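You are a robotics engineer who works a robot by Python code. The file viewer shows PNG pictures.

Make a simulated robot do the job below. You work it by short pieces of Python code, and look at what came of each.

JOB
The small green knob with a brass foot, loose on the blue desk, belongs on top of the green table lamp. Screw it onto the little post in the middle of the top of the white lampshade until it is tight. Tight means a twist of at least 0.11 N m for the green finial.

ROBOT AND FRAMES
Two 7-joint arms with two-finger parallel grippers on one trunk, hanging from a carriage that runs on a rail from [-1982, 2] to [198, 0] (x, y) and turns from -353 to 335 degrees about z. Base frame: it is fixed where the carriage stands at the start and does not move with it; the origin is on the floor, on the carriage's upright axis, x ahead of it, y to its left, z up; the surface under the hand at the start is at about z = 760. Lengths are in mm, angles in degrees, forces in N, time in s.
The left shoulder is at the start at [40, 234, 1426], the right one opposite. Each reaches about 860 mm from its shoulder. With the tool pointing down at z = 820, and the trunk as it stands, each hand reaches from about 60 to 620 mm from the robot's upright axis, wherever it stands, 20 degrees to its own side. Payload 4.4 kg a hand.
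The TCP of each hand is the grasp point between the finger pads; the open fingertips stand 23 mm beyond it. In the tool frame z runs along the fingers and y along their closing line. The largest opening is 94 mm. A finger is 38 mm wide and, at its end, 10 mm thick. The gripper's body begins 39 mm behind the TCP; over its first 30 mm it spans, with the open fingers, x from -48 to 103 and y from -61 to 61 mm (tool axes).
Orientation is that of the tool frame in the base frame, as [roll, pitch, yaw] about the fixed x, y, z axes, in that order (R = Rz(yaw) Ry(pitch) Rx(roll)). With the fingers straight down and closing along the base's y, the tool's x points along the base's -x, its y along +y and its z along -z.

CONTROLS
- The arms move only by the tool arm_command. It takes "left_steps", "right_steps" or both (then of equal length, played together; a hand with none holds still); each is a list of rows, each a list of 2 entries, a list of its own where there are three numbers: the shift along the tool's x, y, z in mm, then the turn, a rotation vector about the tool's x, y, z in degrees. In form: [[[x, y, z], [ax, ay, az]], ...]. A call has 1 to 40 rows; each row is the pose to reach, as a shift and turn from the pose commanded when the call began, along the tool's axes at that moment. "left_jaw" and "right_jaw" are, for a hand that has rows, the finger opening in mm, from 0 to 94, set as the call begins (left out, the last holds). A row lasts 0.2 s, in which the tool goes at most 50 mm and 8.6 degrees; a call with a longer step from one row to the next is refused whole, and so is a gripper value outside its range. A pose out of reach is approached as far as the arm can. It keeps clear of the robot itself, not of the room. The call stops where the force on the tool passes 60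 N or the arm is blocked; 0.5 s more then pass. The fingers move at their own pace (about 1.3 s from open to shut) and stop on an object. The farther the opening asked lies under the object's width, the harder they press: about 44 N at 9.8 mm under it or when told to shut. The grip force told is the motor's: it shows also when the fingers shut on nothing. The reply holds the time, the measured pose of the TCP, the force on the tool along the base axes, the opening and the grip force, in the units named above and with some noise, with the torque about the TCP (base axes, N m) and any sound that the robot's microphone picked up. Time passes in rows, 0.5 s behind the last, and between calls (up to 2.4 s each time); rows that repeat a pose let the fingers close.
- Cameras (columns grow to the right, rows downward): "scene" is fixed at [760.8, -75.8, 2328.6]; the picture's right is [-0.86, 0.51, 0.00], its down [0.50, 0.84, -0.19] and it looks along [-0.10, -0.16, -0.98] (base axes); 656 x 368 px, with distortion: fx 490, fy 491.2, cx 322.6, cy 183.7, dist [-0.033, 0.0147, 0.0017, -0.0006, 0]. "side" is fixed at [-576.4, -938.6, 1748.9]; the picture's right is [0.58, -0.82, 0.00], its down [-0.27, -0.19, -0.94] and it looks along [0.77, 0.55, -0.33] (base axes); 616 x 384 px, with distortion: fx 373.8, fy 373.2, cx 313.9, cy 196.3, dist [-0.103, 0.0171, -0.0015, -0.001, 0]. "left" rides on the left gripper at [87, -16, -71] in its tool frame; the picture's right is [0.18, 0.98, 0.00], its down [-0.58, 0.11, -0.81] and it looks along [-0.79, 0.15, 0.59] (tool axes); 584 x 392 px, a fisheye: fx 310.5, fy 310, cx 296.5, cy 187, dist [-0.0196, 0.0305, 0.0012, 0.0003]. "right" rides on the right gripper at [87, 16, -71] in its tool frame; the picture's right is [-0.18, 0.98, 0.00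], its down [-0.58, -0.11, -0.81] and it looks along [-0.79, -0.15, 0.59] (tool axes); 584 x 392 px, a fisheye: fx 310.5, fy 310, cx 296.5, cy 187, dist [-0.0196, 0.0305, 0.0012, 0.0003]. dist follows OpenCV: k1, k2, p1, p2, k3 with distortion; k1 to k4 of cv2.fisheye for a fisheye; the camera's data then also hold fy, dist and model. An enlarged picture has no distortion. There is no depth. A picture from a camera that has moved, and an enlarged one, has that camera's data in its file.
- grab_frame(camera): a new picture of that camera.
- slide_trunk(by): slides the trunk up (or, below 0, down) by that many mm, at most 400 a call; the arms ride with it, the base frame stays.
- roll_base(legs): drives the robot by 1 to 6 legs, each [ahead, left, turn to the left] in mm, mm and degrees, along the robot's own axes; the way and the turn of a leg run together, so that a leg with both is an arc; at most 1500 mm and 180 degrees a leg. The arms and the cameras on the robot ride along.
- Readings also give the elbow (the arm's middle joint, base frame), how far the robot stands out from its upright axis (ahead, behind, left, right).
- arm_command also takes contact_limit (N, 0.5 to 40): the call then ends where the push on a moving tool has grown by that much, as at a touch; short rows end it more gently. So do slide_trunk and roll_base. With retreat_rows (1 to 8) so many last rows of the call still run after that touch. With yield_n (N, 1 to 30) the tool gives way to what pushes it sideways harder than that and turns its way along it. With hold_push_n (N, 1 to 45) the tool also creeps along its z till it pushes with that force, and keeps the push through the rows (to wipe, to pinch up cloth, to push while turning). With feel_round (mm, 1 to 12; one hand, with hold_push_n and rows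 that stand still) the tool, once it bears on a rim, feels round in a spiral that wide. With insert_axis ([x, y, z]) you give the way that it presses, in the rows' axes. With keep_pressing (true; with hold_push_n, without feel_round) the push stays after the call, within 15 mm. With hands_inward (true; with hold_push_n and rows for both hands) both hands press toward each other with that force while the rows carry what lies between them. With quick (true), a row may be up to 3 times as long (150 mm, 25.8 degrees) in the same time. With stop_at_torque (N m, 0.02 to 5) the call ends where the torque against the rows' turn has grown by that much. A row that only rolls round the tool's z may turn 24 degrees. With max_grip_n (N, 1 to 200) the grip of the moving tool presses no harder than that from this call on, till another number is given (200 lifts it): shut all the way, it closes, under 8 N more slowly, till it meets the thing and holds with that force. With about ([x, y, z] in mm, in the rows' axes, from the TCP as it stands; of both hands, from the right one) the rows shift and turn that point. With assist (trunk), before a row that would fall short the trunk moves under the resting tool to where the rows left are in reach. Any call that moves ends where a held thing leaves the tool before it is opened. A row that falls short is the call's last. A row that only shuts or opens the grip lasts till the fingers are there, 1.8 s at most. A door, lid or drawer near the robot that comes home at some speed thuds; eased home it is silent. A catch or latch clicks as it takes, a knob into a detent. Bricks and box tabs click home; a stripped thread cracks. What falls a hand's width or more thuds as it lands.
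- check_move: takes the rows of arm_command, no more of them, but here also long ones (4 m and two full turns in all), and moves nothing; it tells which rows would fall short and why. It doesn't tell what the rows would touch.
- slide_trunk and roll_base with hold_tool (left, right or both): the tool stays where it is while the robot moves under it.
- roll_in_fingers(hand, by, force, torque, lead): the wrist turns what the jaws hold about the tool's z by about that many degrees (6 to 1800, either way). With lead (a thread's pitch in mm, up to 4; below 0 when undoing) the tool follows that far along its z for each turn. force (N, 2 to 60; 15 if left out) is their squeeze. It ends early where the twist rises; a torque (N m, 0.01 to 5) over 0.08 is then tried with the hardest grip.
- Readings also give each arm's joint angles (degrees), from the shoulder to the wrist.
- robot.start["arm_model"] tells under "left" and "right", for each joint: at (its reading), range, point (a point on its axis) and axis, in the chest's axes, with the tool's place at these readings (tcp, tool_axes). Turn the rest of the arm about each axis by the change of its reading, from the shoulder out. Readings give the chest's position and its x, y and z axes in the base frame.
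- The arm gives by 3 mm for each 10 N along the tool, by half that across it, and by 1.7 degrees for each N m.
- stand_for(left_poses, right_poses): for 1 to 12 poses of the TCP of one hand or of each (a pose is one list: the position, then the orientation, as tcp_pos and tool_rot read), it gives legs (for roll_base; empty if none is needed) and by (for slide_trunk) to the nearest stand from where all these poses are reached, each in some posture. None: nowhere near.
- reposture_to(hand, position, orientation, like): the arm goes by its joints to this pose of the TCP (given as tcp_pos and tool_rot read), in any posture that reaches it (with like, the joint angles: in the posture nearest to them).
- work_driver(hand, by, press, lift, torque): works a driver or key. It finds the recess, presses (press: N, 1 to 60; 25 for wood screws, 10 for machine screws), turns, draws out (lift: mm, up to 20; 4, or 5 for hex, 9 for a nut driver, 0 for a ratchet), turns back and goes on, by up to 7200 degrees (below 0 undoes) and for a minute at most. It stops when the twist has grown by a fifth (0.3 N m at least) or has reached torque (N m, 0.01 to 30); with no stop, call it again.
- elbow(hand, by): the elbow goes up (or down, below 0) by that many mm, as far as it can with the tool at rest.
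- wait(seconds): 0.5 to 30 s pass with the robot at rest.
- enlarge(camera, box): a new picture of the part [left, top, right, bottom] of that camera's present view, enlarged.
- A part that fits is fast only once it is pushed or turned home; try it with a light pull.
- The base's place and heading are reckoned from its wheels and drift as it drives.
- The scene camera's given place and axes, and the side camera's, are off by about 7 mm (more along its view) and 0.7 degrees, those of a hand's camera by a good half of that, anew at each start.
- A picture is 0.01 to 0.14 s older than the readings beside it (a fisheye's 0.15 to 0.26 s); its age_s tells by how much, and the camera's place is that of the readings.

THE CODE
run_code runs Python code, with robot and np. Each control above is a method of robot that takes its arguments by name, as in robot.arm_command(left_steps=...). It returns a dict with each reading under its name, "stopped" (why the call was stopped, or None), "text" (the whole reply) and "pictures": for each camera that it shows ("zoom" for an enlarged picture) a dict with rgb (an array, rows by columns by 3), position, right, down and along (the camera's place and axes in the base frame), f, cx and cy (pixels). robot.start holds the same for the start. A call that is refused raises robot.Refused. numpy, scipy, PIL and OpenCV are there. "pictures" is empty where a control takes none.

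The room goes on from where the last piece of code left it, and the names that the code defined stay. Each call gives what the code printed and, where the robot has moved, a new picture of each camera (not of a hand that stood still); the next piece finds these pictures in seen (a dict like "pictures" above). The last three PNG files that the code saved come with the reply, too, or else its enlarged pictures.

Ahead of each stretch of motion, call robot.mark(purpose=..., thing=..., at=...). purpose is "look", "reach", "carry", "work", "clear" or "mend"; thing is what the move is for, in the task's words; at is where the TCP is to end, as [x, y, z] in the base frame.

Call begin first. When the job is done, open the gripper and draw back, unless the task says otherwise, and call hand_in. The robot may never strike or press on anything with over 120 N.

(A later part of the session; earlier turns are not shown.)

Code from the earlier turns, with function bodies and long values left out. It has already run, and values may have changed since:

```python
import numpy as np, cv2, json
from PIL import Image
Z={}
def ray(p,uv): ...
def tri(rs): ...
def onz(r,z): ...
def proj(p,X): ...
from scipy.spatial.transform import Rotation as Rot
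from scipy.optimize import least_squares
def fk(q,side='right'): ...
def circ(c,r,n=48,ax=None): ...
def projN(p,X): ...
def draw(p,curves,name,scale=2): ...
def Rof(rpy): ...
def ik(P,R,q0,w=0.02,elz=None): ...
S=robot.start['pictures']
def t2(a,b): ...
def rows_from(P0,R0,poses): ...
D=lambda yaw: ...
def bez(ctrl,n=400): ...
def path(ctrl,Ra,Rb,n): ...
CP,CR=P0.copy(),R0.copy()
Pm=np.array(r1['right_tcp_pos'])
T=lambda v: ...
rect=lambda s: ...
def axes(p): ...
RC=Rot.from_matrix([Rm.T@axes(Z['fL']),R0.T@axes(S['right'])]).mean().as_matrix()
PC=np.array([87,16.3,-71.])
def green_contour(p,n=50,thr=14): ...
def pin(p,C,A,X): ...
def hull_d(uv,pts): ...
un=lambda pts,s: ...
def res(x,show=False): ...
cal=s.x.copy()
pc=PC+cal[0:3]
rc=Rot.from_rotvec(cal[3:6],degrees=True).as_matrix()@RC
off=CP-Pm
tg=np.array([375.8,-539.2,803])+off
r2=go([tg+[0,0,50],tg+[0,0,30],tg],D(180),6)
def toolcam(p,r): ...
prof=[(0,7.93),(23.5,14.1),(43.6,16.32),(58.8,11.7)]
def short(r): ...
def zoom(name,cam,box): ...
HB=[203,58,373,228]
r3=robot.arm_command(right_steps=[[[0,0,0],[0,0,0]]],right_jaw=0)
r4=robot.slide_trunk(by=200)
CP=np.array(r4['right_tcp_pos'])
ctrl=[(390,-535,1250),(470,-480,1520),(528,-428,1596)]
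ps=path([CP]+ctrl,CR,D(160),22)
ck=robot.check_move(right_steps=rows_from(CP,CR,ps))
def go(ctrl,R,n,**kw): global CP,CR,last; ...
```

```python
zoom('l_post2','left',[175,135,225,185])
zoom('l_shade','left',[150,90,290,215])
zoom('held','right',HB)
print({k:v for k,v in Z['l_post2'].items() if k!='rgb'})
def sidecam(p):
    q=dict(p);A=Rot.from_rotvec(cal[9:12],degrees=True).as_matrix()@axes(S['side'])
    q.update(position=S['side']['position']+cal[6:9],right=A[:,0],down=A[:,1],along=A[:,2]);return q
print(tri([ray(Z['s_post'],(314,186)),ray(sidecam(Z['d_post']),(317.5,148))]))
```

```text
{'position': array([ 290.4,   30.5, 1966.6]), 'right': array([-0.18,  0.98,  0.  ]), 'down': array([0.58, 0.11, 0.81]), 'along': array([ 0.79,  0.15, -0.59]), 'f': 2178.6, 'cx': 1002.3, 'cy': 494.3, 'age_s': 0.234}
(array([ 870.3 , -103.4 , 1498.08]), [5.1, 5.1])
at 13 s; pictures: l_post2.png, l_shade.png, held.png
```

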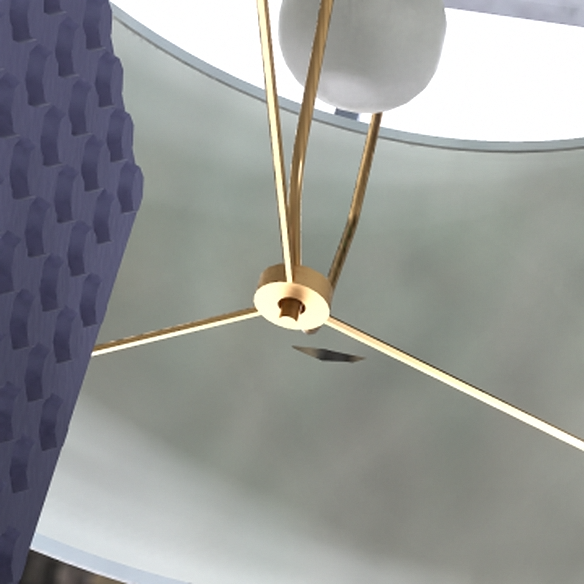

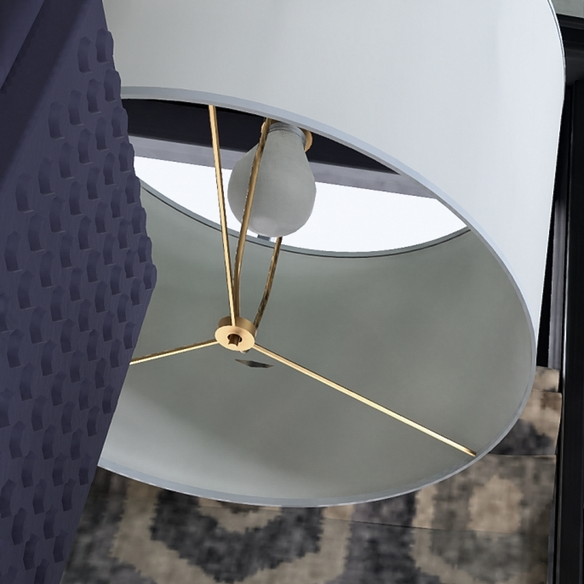

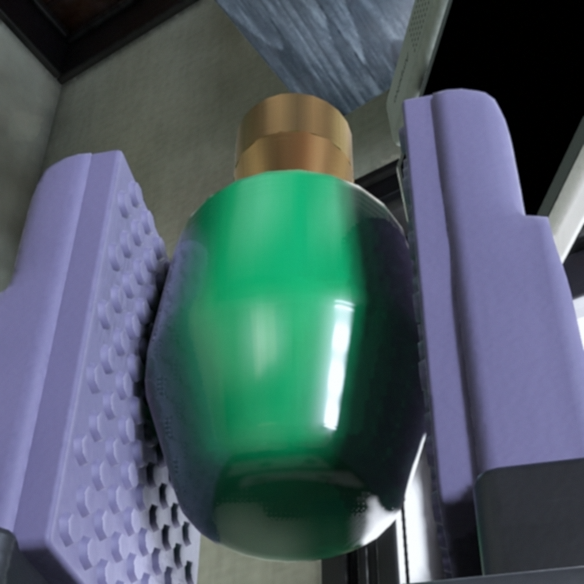

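```python
X,e=tri([ray(Z['s_post'],(314,186)),ray(sidecam(Z['d_post']),(317.5,148)),ray(Z['l_post2'],(289.5,321))]);print(X,e)
assert X[2]<1515
robot.mark(purpose='carry',thing='green finial',at=[868,-103,1596])
r6=robot.roll_base(legs=[[194.7,-0.2,0],[0,0,30]]);short(r6)
```

```text
[ 870.51 -102.12 1496.57] [6.3, 4.2, 2.6]
t 16.4 stopped None
  right_tcp_pos: [864.3, -112.2, 1595.4]
  right_tool_rot: [-179.8, 0.0, -170.2]
  right_ft_force: [0.5, 0.6, -0.2]
  right_ft_torque: [-0.03, 0.01, -0.01]
  right_finger_gap: 30.4
  right_finger_force: 43.7
  right_joint angles: [88.2, 60.7, -66.0, 90.0, 88.9, -112.6, 48.8]
  right_elbow: [682.0, -351.3, 1632.9]
  trunk travel left (down, up): [-765.0, 5.0]
  robot x, y, heading: [193.4, -1.3, 29.5]
  stands out: [580.0, 94.0, 392.0, 622.0]
  chest position: [193.9, -0.3, 1629.0]
  chest axes: [[0.8689, 0.4949, 0.0], [-0.4949, 0.8689, 0.0], [0.0, 0.0, 1.0]]
at 16 s; pictures: scene, right, left, side
```

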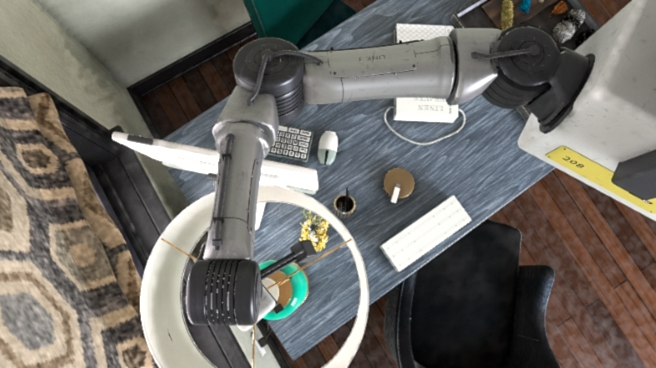

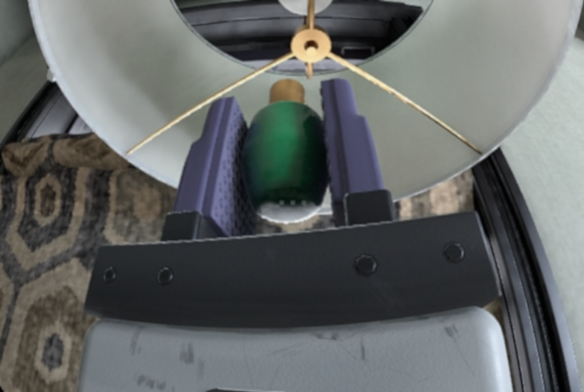

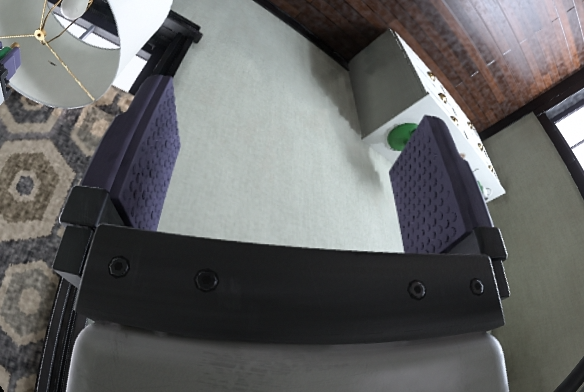

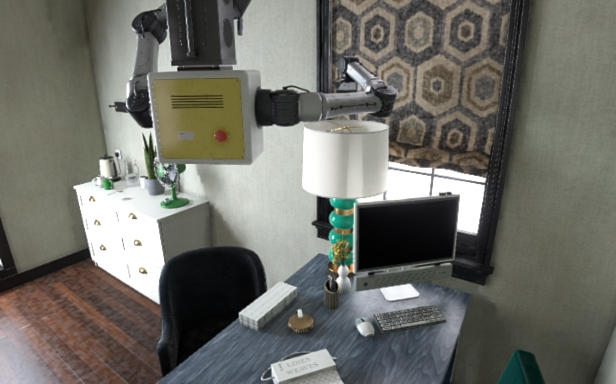

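```python
zoom('rp1','right',[258,15,350,107])
zoom('lp1','left',[0,18,60,72])
zoom('dp1','side',[322,108,368,138]);
```

```text
at 16 s; pictures: rp1.png, lp1.png, dp1.png
```

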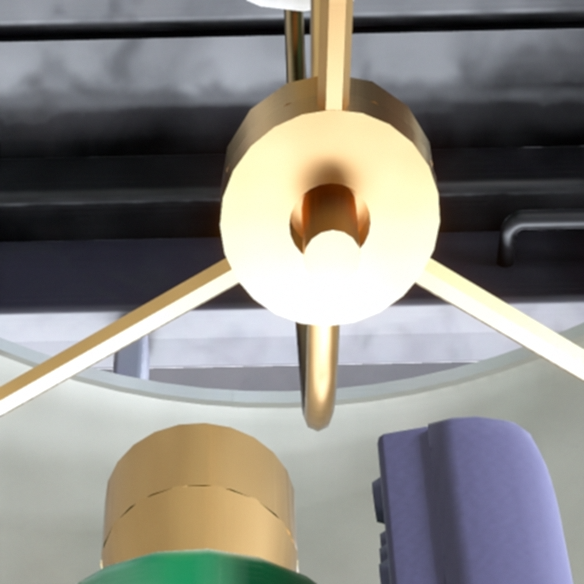

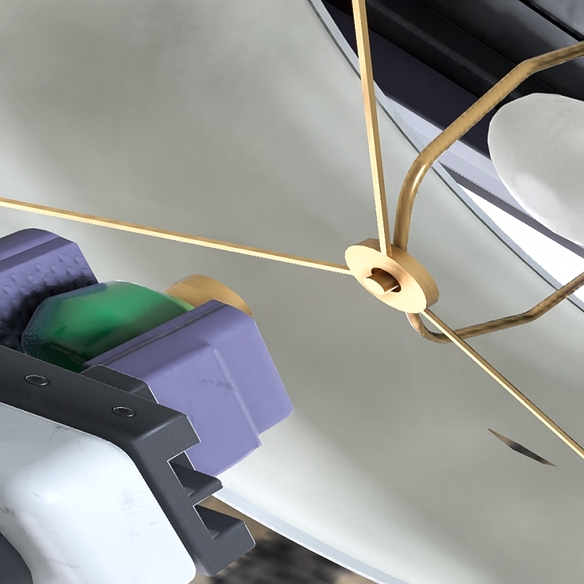

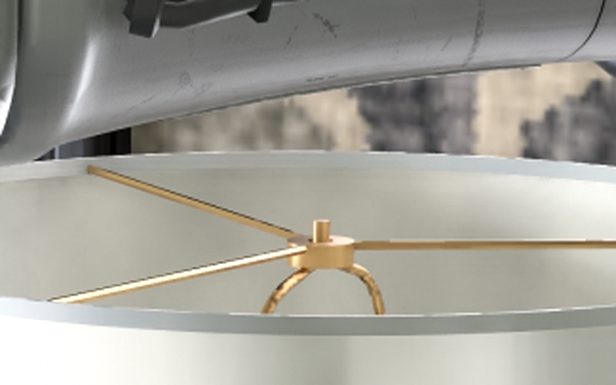

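```python
from scipy.ndimage import map_coordinates, gaussian_filter
def refine(p,uv,cen,rad=6,sig=0.8):
    im=gaussian_filter(p['rgb'].astype(float),(sig,sig,0));out=[];w=[]
    for q in uv:
        n=(q-cen)/np.linalg.norm(q-cen);t=np.arange(-rad,rad+.01,.25)
        xy=q+t[:,None]*n
        v=np.stack([map_coordinates(im[...,c],[xy[:,1],xy[:,0]],order=3) for c in range(3)],1)
        gd=np.linalg.norm(np.gradient(v,axis=0),axis=1);i=gd.argmax();out.append(xy[i]);w.append(gd[i])
    return np.array(out),np.array(w)
def ring_pts(p,cen,a,b,angs,rad=6):
    t=np.radians(angs);uv=np.array(cen)+np.stack([a*np.cos(t),b*np.sin(t)],1)
    return refine(p,uv,np.array(cen,float),rad)[0]
def fit_circle(p,pts,z):
    Q=np.array([onz(ray(p,q),z) for q in pts])[:,:2]
    s=least_squares(lambda x:np.linalg.norm(Q-x[:2],axis=1)-x[2],np.r_[Q.mean(0),10],loss='soft_l1',f_scale=0.1)
    return s.x,np.median(np.abs(s.fun))
hs=ring_pts(Z['s_post'],(320.5,184.5),68.5,68.5,np.arange(0,360,6),4)
for z in(1485,1490,1495):print('scene hub',z,fit_circle(Z['s_post'],hs,z))
hr=ring_pts(Z['rp1'],(330,218),110,108,np.arange(0,360,6))
p1=toolcam(Z['rp1'],r6)
for z in(1480,1485,1490,1495):print('right hub',z,fit_circle(p1,hr,z))
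fr=ring_pts(Z['rp1'],(200,505),95,82,np.arange(190,352,6))
for z in(1549,1551,1553):print('foot',z,fit_circle(p1,fr,z))
P6=np.array(r6['right_tcp_pos']);R6=Rof(r6['right_tool_rot']);print('axis at foot',P6+R6@[0,0,44.4])
# left view: foot rim and hub rim
fl=np.array([(192,276),(203,275),(215,280),(228,288),(240,298),(248,308)],float)
print('left foot',fit_circle(Z['lp1'],fl,1551))
Q=np.array([onz(ray(Z['lp1'],q),1551) for q in fl])[:,:2]
print(least_squares(lambda x:np.linalg.norm(Q-x,axis=1)-7.9,Q.mean(0)+[5,-3]).x)
for z in(1485,1490,1495):print('left hub',z,onz(ray(Z['lp1'],(386,280)),z))
print(onz(ray(sidecam(Z['d_post']),(317.5,163)),1491))
zoom('lp1b','left',[10,24,52,60])
Image.fromarray(Z['lp1b']['rgb']).resize((1168,1168),Image.BICUBIC).save('lp1b.png')
```

```text
scene hub 1485 (array([ 873.56, -107.99,   12.36]), np.float64(0.1401654822332521))
scene hub 1490 (array([ 872.89, -107.8 ,   12.29]), np.float64(0.1394030382622411))
scene hub 1495 (array([ 872.22, -107.61,   12.22]), np.float64(0.13863984020300446))
right hub 1480 (array([877.79, -98.73,  12.87]), np.float64(0.029103333872183335))
right hub 1485 (array([875.15, -98.97,  12.52]), np.float64(0.028355753657565153))
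right hub 1490 (array([872.52, -99.21,  12.17]), np.float64(0.027606051938002807))
right hub 1495 (array([869.88, -99.45,  11.83]), np.float64(0.026854209952645647))
foot 1549 (array([ 866.01, -112.66,    8.21]), np.float64(0.01856236326502092))
foot 1551 (array([ 864.54, -112.57,    8.07]), np.float64(0.018232391554512617))
foot 1553 (array([ 863.06, -112.48,    7.93]), np.float64(0.017902923992997977))
axis at foot [ 864.33 -112.35 1551.  ]
left foot (array([ 860.52, -118.28,    7.57]), np.float64(0.037841909620320635))
[ 860.9  -118.36]
left hub 1485 [ 873.31 -109.44 1485.  ]
left hub 1490 [ 868.7  -106.53 1490.  ]
left hub 1495 [ 864.09 -103.62 1495.  ]
[ 865.44 -100.53 1491.  ]
at 16 s; pictures: lp1b.png
```

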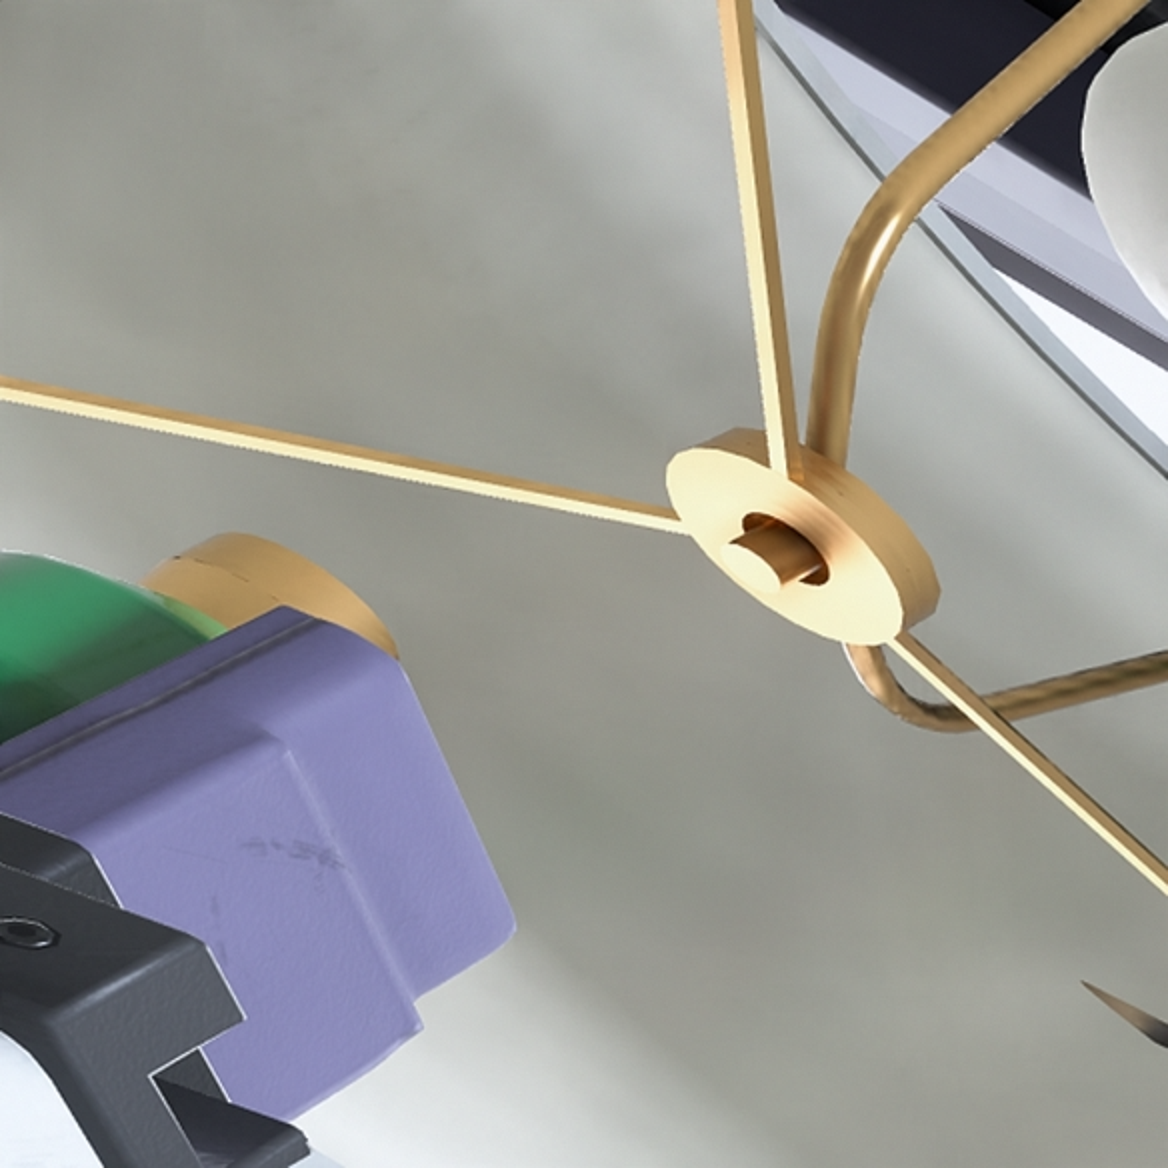

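```python
CP,CR=P6.copy(),R6.copy()
robot.mark(purpose='carry',thing='green finial',at=[872.1,-99.1,1540])
tg=np.array([872.1,-99.1,1547.0])
r7=go([tg+[0,0,38],tg+[0,0,20],tg],D(189.8),6)
zoom('rp2','right',[245,30,337,122])
zoom('lp2','left',[15,20,55,54])
zoom('dp2','side',[322,108,368,138]);
```

```text
t 18.0 stopped None
  right_tcp_pos: [872.1, -99.8, 1546.9]
  right_tool_rot: [-179.8, 0.0, -170.2]
  right_ft_force: [0.2, -1.0, -0.4]
  right_ft_torque: [-0.04, -0.02, -0.05]
  right_finger_gap: 30.4
  right_finger_force: 44.5
  right_joint angles: [88.7, 61.1, -75.3, 90.3, 89.3, -103.7, 48.9]
  right_elbow: [681.1, -355.4, 1631.8]
  right joints allow a turn about the tool's z of: [120.0, -220.0]
  trunk travel left (down, up): [-765.0, 5.0]
  robot x, y, heading: [193.4, -1.4, 29.5]
  stands out: [592.0, 94.0, 393.0, 621.0]
  chest position: [194.6, 0.4, 1630.6]
  chest axes: [[0.8687, 0.4953, -0.0001], [-0.4953, 0.8687, 0.0], [0.0001, 0.0, 1.0]]
at 18 s; pictures: scene, right, side, rp2.png, lp2.png, dp2.png
```

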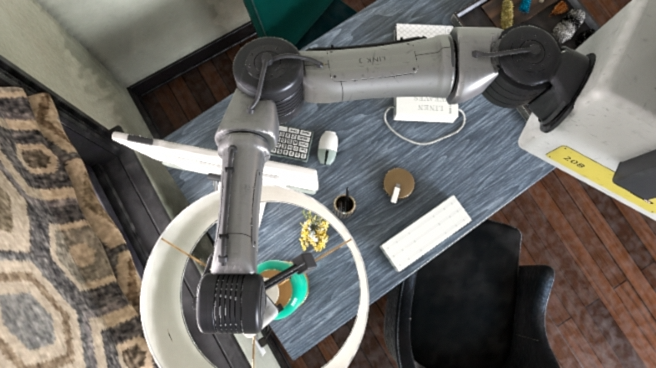

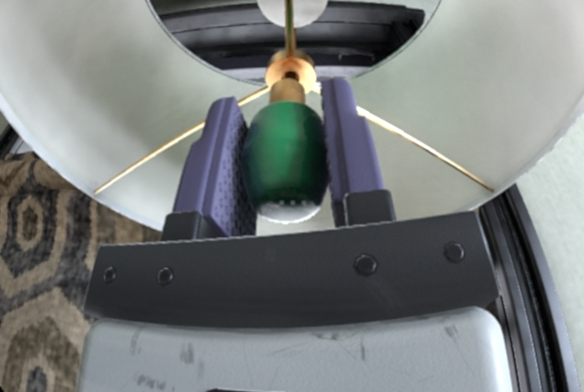

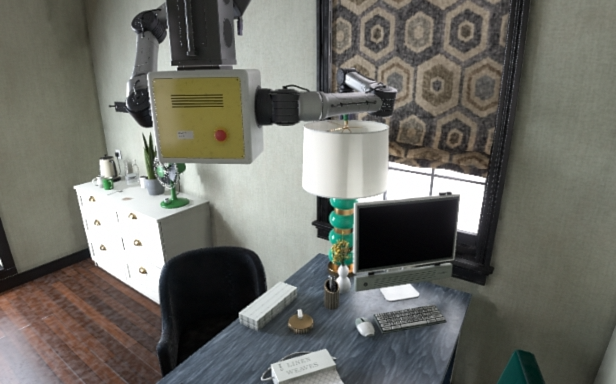

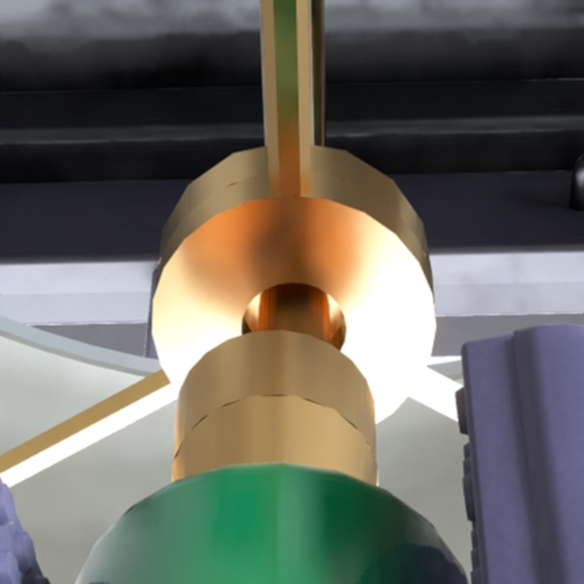

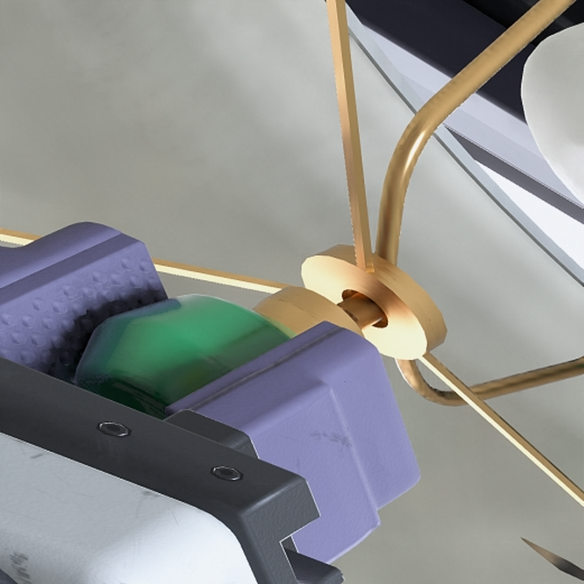

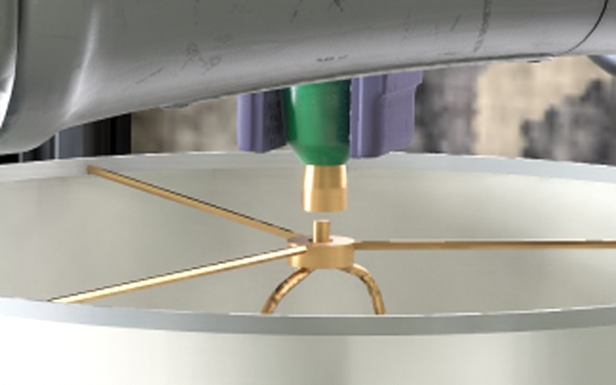

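```python
p2=toolcam(Z['rp2'],r7)
hr2=ring_pts(Z['rp2'],(294,321),143,126,np.r_[np.arange(168,258,5),np.arange(285,372,5)],5)
fr2=ring_pts(Z['rp2'],(276,413),98,83,np.arange(200,342,5),4)
for z in(1488,1490,1492):print('right hub',z,fit_circle(p2,hr2,z))
for z in(1501.5,1502.5,1503.5):print('foot',z,fit_circle(p2,fr2,z))
zoom('dp2b','side',[339,121,353,133]);zoom('lp2b','left',[29,29,45,43])
for k in('dp2b','lp2b'):
    print({a:b for a,b in Z[k].items() if a in('f','cx','cy')})
    draw(Z[k],[],k+'.png')
```

```text
right hub 1488 (array([874.01, -98.85,  12.34]), np.float64(0.024148659644450454))
right hub 1490 (array([872.67, -98.8 ,  12.15]), np.float64(0.023774999300738564))
right hub 1492 (array([871.34, -98.74,  11.95]), np.float64(0.023401301025496757))
foot 1501.5 (array([ 872.99, -100.19,    8.07]), np.float64(0.02490150721835782))
foot 1502.5 (array([ 872.25, -100.15,    8.  ]), np.float64(0.024713131675498268))
foot 1503.5 (array([ 871.52, -100.11,    7.93]), np.float64(0.024524442452433348))
{'f': 5300.6, 'cx': -149.0, 'cy': 1179.9}
{'f': 2178.6, 'cx': 2979.7, 'cy': 1858.9}
at 18 s; pictures: dp2b.png, lp2b.png
```

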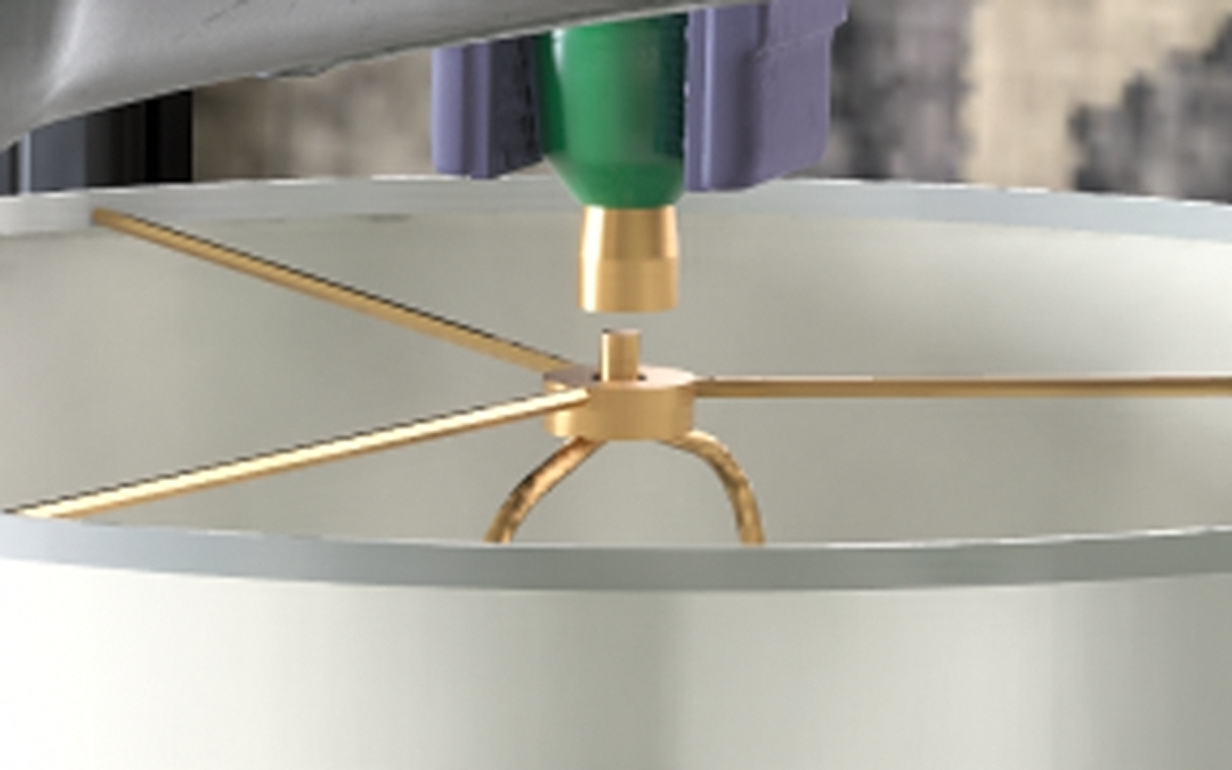

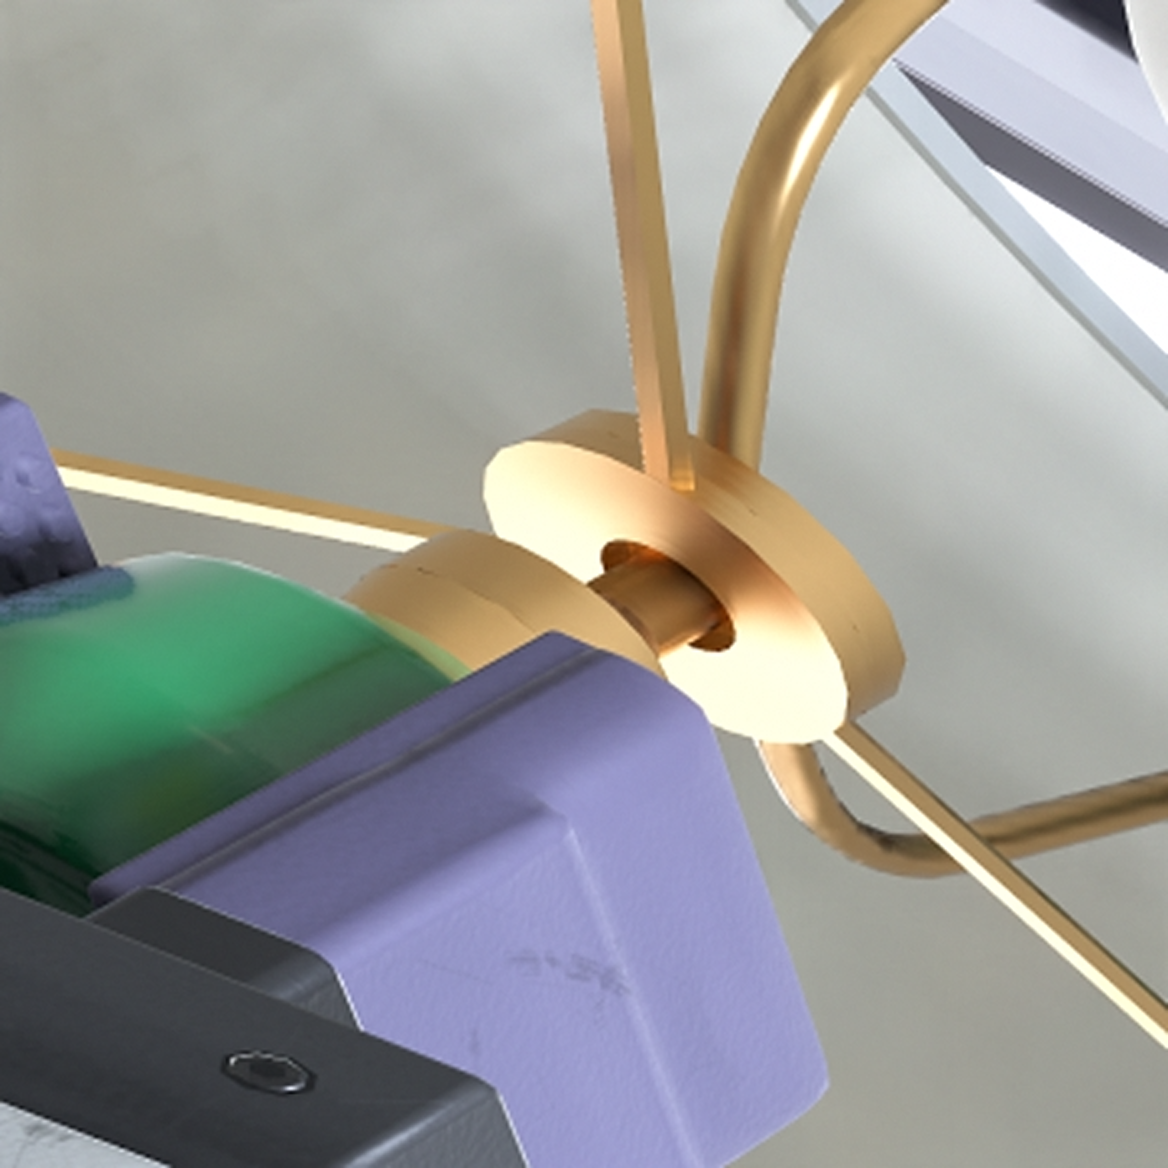

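```python
robot.mark(purpose='carry',thing='green finial',at=[871.7,-98.45,1541])
sh=np.array([-0.4,1.35,0])
ps=[(CP+sh*f+[0,0,-d],CR) for f,d in[(.6,.8),(1,1.8),(1,2.7),(1,3.4),(1,4.0),(1,4.6),(1,5.2),(1,5.8),(1,6.4),(1,7.0),(1,7.6),(1,8.2),(1,8.8)]]
r8=robot.arm_command(right_steps=rows_from(CP,CR,ps),contact_limit=3);short(r8)
zoom('rp3','right',[245,30,337,122])
zoom('dp3','side',[339,121,353,133]);zoom('lp3','left',[29,29,45,43])
draw(Z['dp3'],[],'dp3.png')
```

```text
t 21.2 stopped stopped in row 13 (right hand): the force on the tool changed by as much as was asked; the commanded pose now lies on the row's line, as far along as the tool got
  right_tcp_pos: [872.7, -98.2, 1539.5]
  right_tool_rot: [-179.9, 0.1, -170.3]
  right_ft_force: [3.3, -0.4, 0.5]
  right_ft_torque: [0.08, 0.02, 0.0]
  right_finger_gap: 30.4
  right_finger_force: 43.8
  right_joint angles: [87.8, 61.2, -75.4, 90.5, 89.0, -102.7, 49.0]
  right_elbow: [681.4, -355.3, 1631.9]
  right joints allow a turn about the tool's z of: [120.0, -220.0]
  trunk travel left (down, up): [-767.0, 3.0]
  robot x, y, heading: [193.4, -1.4, 29.5]
  stands out: [593.0, 94.0, 393.0, 621.0]
  chest position: [194.8, 0.4, 1630.6]
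  chest axes: [[0.8688, 0.4952, 0.0002], [-0.4952, 0.8688, -0.0002], [-0.0002, 0.0001, 1.0]]
  stopped in row 13 (right hand): the force on the tool changed by as much as was asked; the commanded pose now lies on the row's line, as far along as the tool got
at 21 s; pictures: scene, right, side, rp3.png, lp3.png, dp3.png
```

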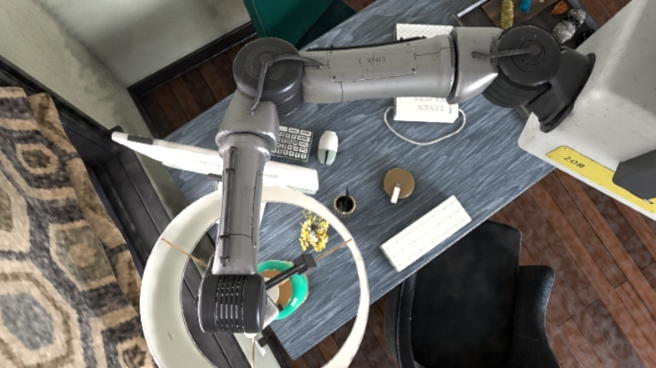

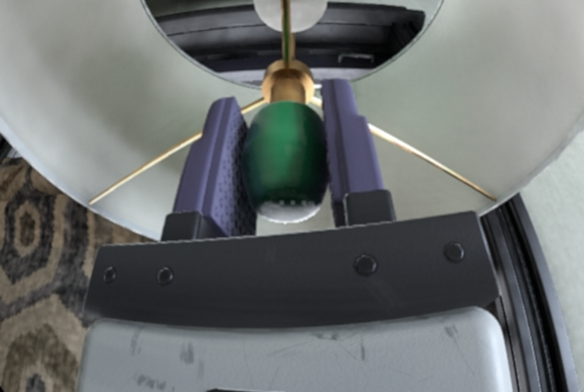

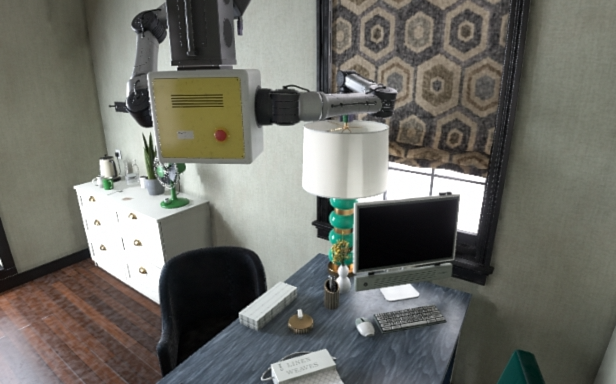

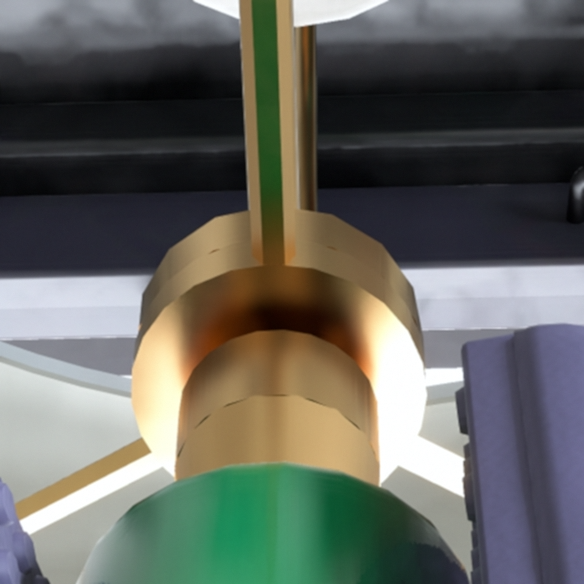

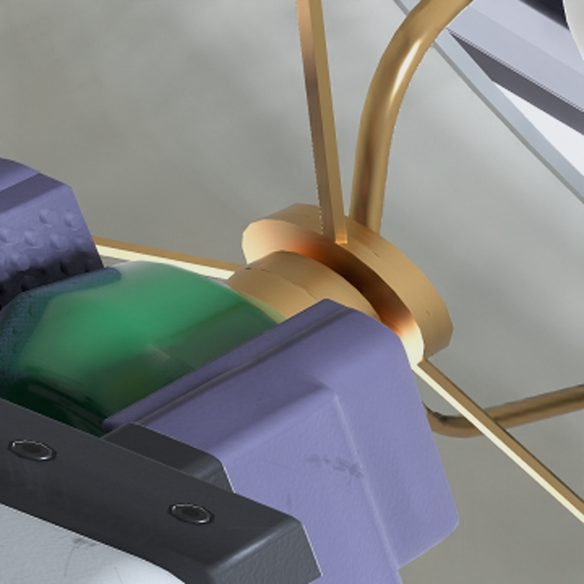

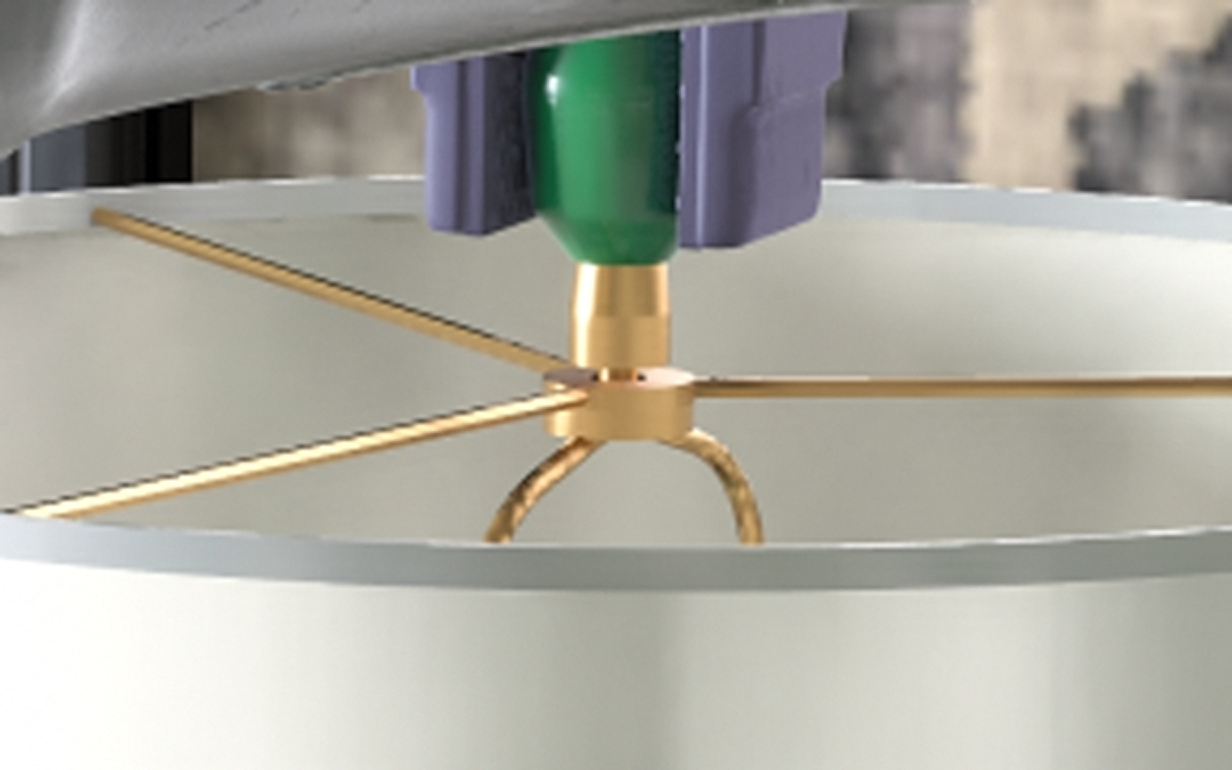

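```python
r9=robot.wait(seconds=0.6);short(r9)
```

```text
t 21.8 stopped None
  right_tcp_pos: [872.7, -98.2, 1539.5]
  right_tool_rot: [-179.9, 0.1, -170.3]
  right_ft_force: [3.3, -1.6, -0.4]
  right_mean force: [3.0, -1.16, -0.17]
  right_ft_torque: [0.02, 0.01, 0.02]
  right_finger_gap: 30.4
  right_finger_force: 43.9
  right_joint angles: [87.8, 61.2, -75.4, 90.5, 89.0, -102.7, 49.0]
  right_elbow: [681.4, -355.3, 1631.9]
  trunk travel left (down, up): [-767.0, 3.0]
  robot x, y, heading: [193.4, -1.4, 29.5]
  stands out: [593.0, 94.0, 392.0, 621.0]
  chest position: [194.8, 0.4, 1630.6]
  chest axes: [[0.8688, 0.4952, 0.0001], [-0.4952, 0.8688, -0.0002], [-0.0002, 0.0001, 1.0]]
at 22 s; pictures: scene, side
```

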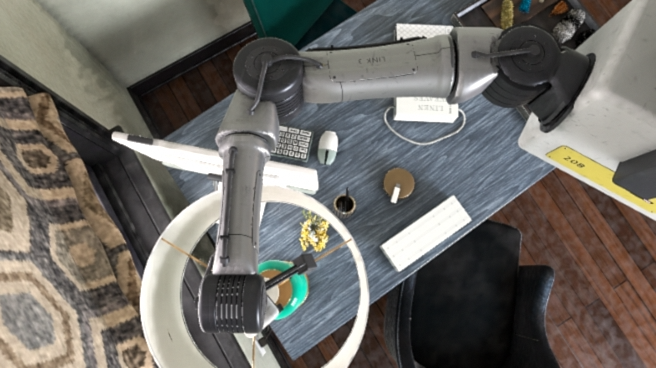

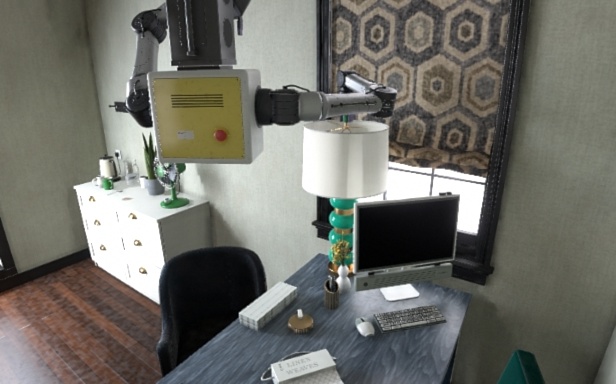

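```python
CP=np.array(r9['right_tcp_pos'])
robot.mark(purpose='carry',thing='green finial',at=[873.0,-98.3,1538])
sh=np.array([0.5,-0.2,0])
ps=[(CP+sh+[0,0,-d],CR) for d in (.3,.6,.9,1.2,1.5,1.8,1.8,1.8)]
r10=robot.arm_command(right_steps=rows_from(CP,CR,ps),contact_limit=5);short(r10)
def looks(n):
    zoom('rp%d'%n,'right',[245,30,337,122]);zoom('lp%d'%n,'left',[15,20,55,54]);zoom('dp%d'%n,'side',[339,121,353,133])
    draw(Z['dp%d'%n],[],'dp%d.png'%n)
looks(4)
```

```text
t 23.5 stopped None
  right_tcp_pos: [872.8, -98.2, 1539.4]
  right_tool_rot: [-179.9, 0.1, -170.3]
  right_ft_force: [0.3, -0.3, 1.8]
  right_mean force: [0.09, -0.55, 2.35]
  right_ft_torque: [0.02, 0.04, -0.02]
  right_finger_gap: 30.4
  right_finger_force: 43.9
  right_joint angles: [87.8, 61.2, -75.4, 90.4, 89.0, -102.7, 48.9]
  right_elbow: [681.4, -355.3, 1631.9]
  right joints allow a turn about the tool's z of: [120.0, -220.0]
  trunk travel left (down, up): [-767.0, 3.0]
  robot x, y, heading: [193.4, -1.4, 29.5]
  stands out: [593.0, 94.0, 393.0, 621.0]
  chest position: [194.8, 0.4, 1630.7]
  chest axes: [[0.8688, 0.4953, 0.0001], [-0.4953, 0.8688, -0.0001], [-0.0002, 0.0001, 1.0]]
at 24 s; pictures: scene, side, rp4.png, lp4.png, dp4.png
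```

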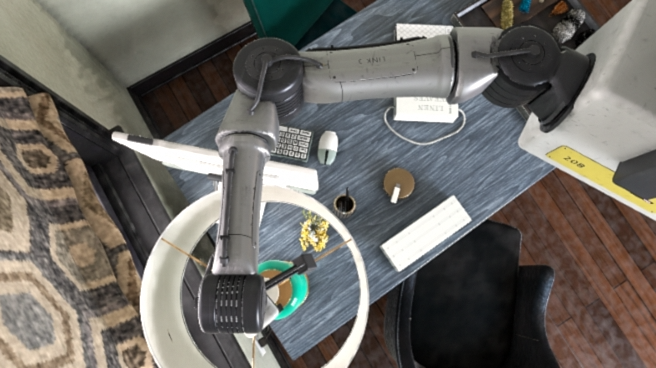

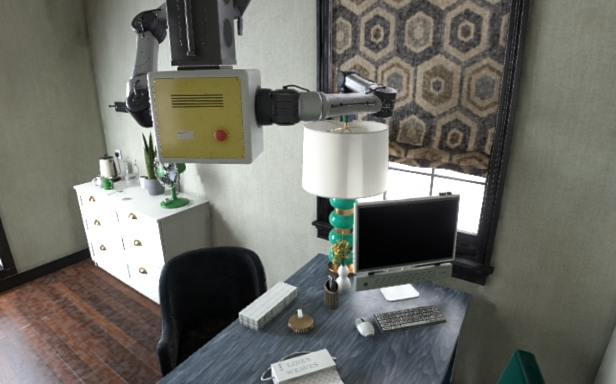

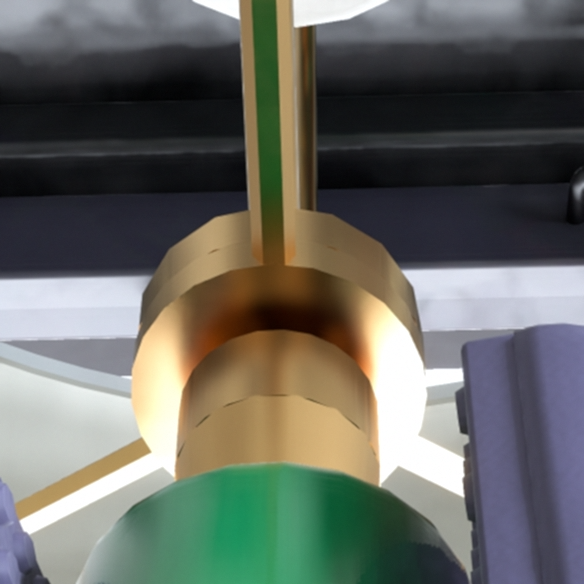

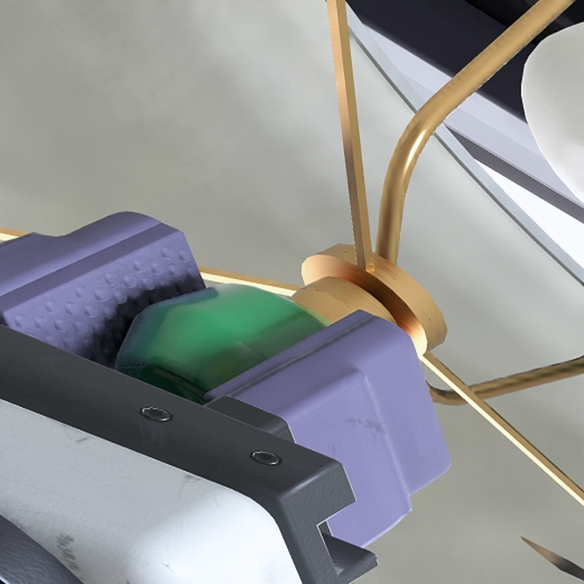

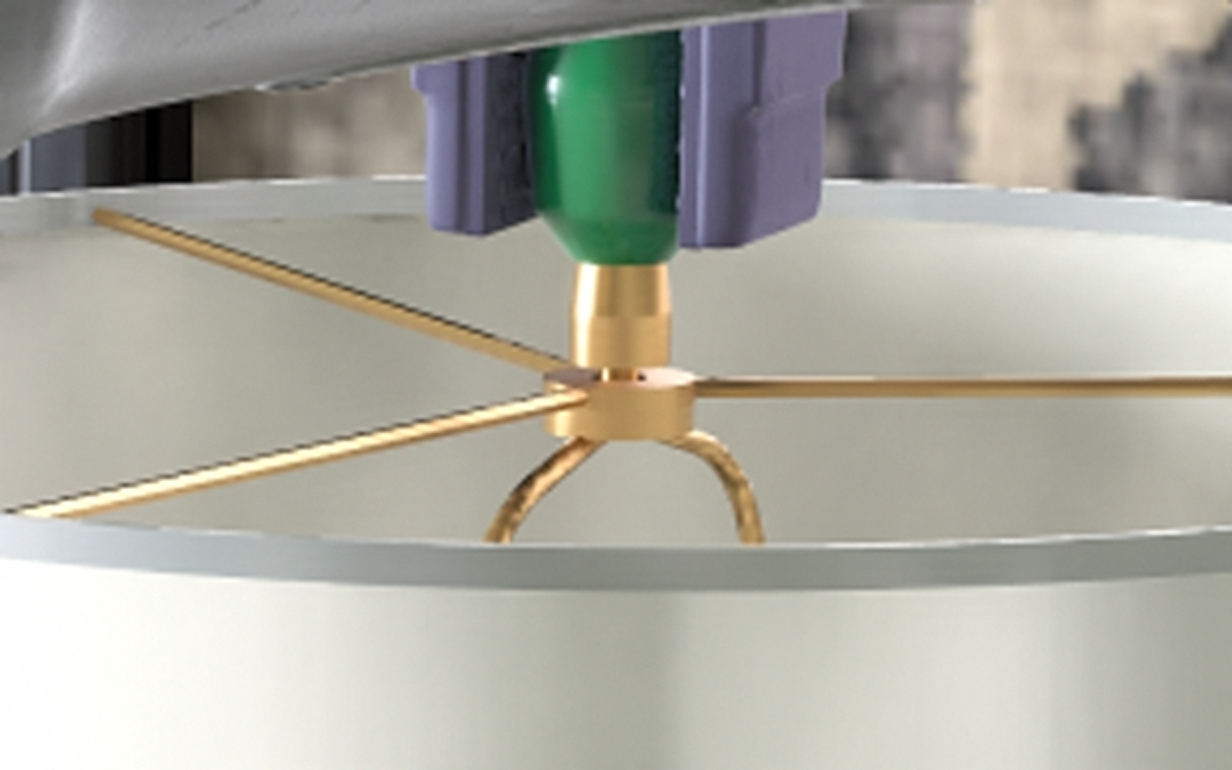

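```python
robot.mark(purpose='work',thing='green finial',at=[872.8,-98.2,1537])
r11=robot.roll_in_fingers(hand='right',by=360,force=15,torque=0.16,lead=0.94);short(r11)
looks(5)
```

```text
t 42.4 stopped None
  right_tcp_pos: [872.3, -98.0, 1537.9]
  right_tool_rot: [-179.8, 0.3, -170.7]
  right_ft_force: [-0.4, 0.4, -0.3]
  right_mean force: [0.12, 0.24, 0.23]
  right_ft_torque: [0.02, 0.01, -0.01]
  right_finger_gap: 48.2
  right_finger_force: 0.1
  right_joint angles: [70.2, 56.4, -48.9, 90.6, 78.1, -113.9, 48.0]
  right_elbow: [684.2, -335.6, 1573.4]
  trunk travel left (down, up): [-767.0, 3.0]
  robot x, y, heading: [193.4, -1.4, 29.5]
  stands out: [593.0, 94.0, 393.0, 613.0]
  chest position: [193.2, 0.8, 1631.5]
  chest axes: [[0.8687, 0.4953, 0.0], [-0.4953, 0.8687, 0.0], [0.0, 0.0, 1.0]]
  fingers rolled: 360.0
  strokes: 4
at 42 s; pictures: scene, right, side, rp5.png, lp5.png, dp5.png
```

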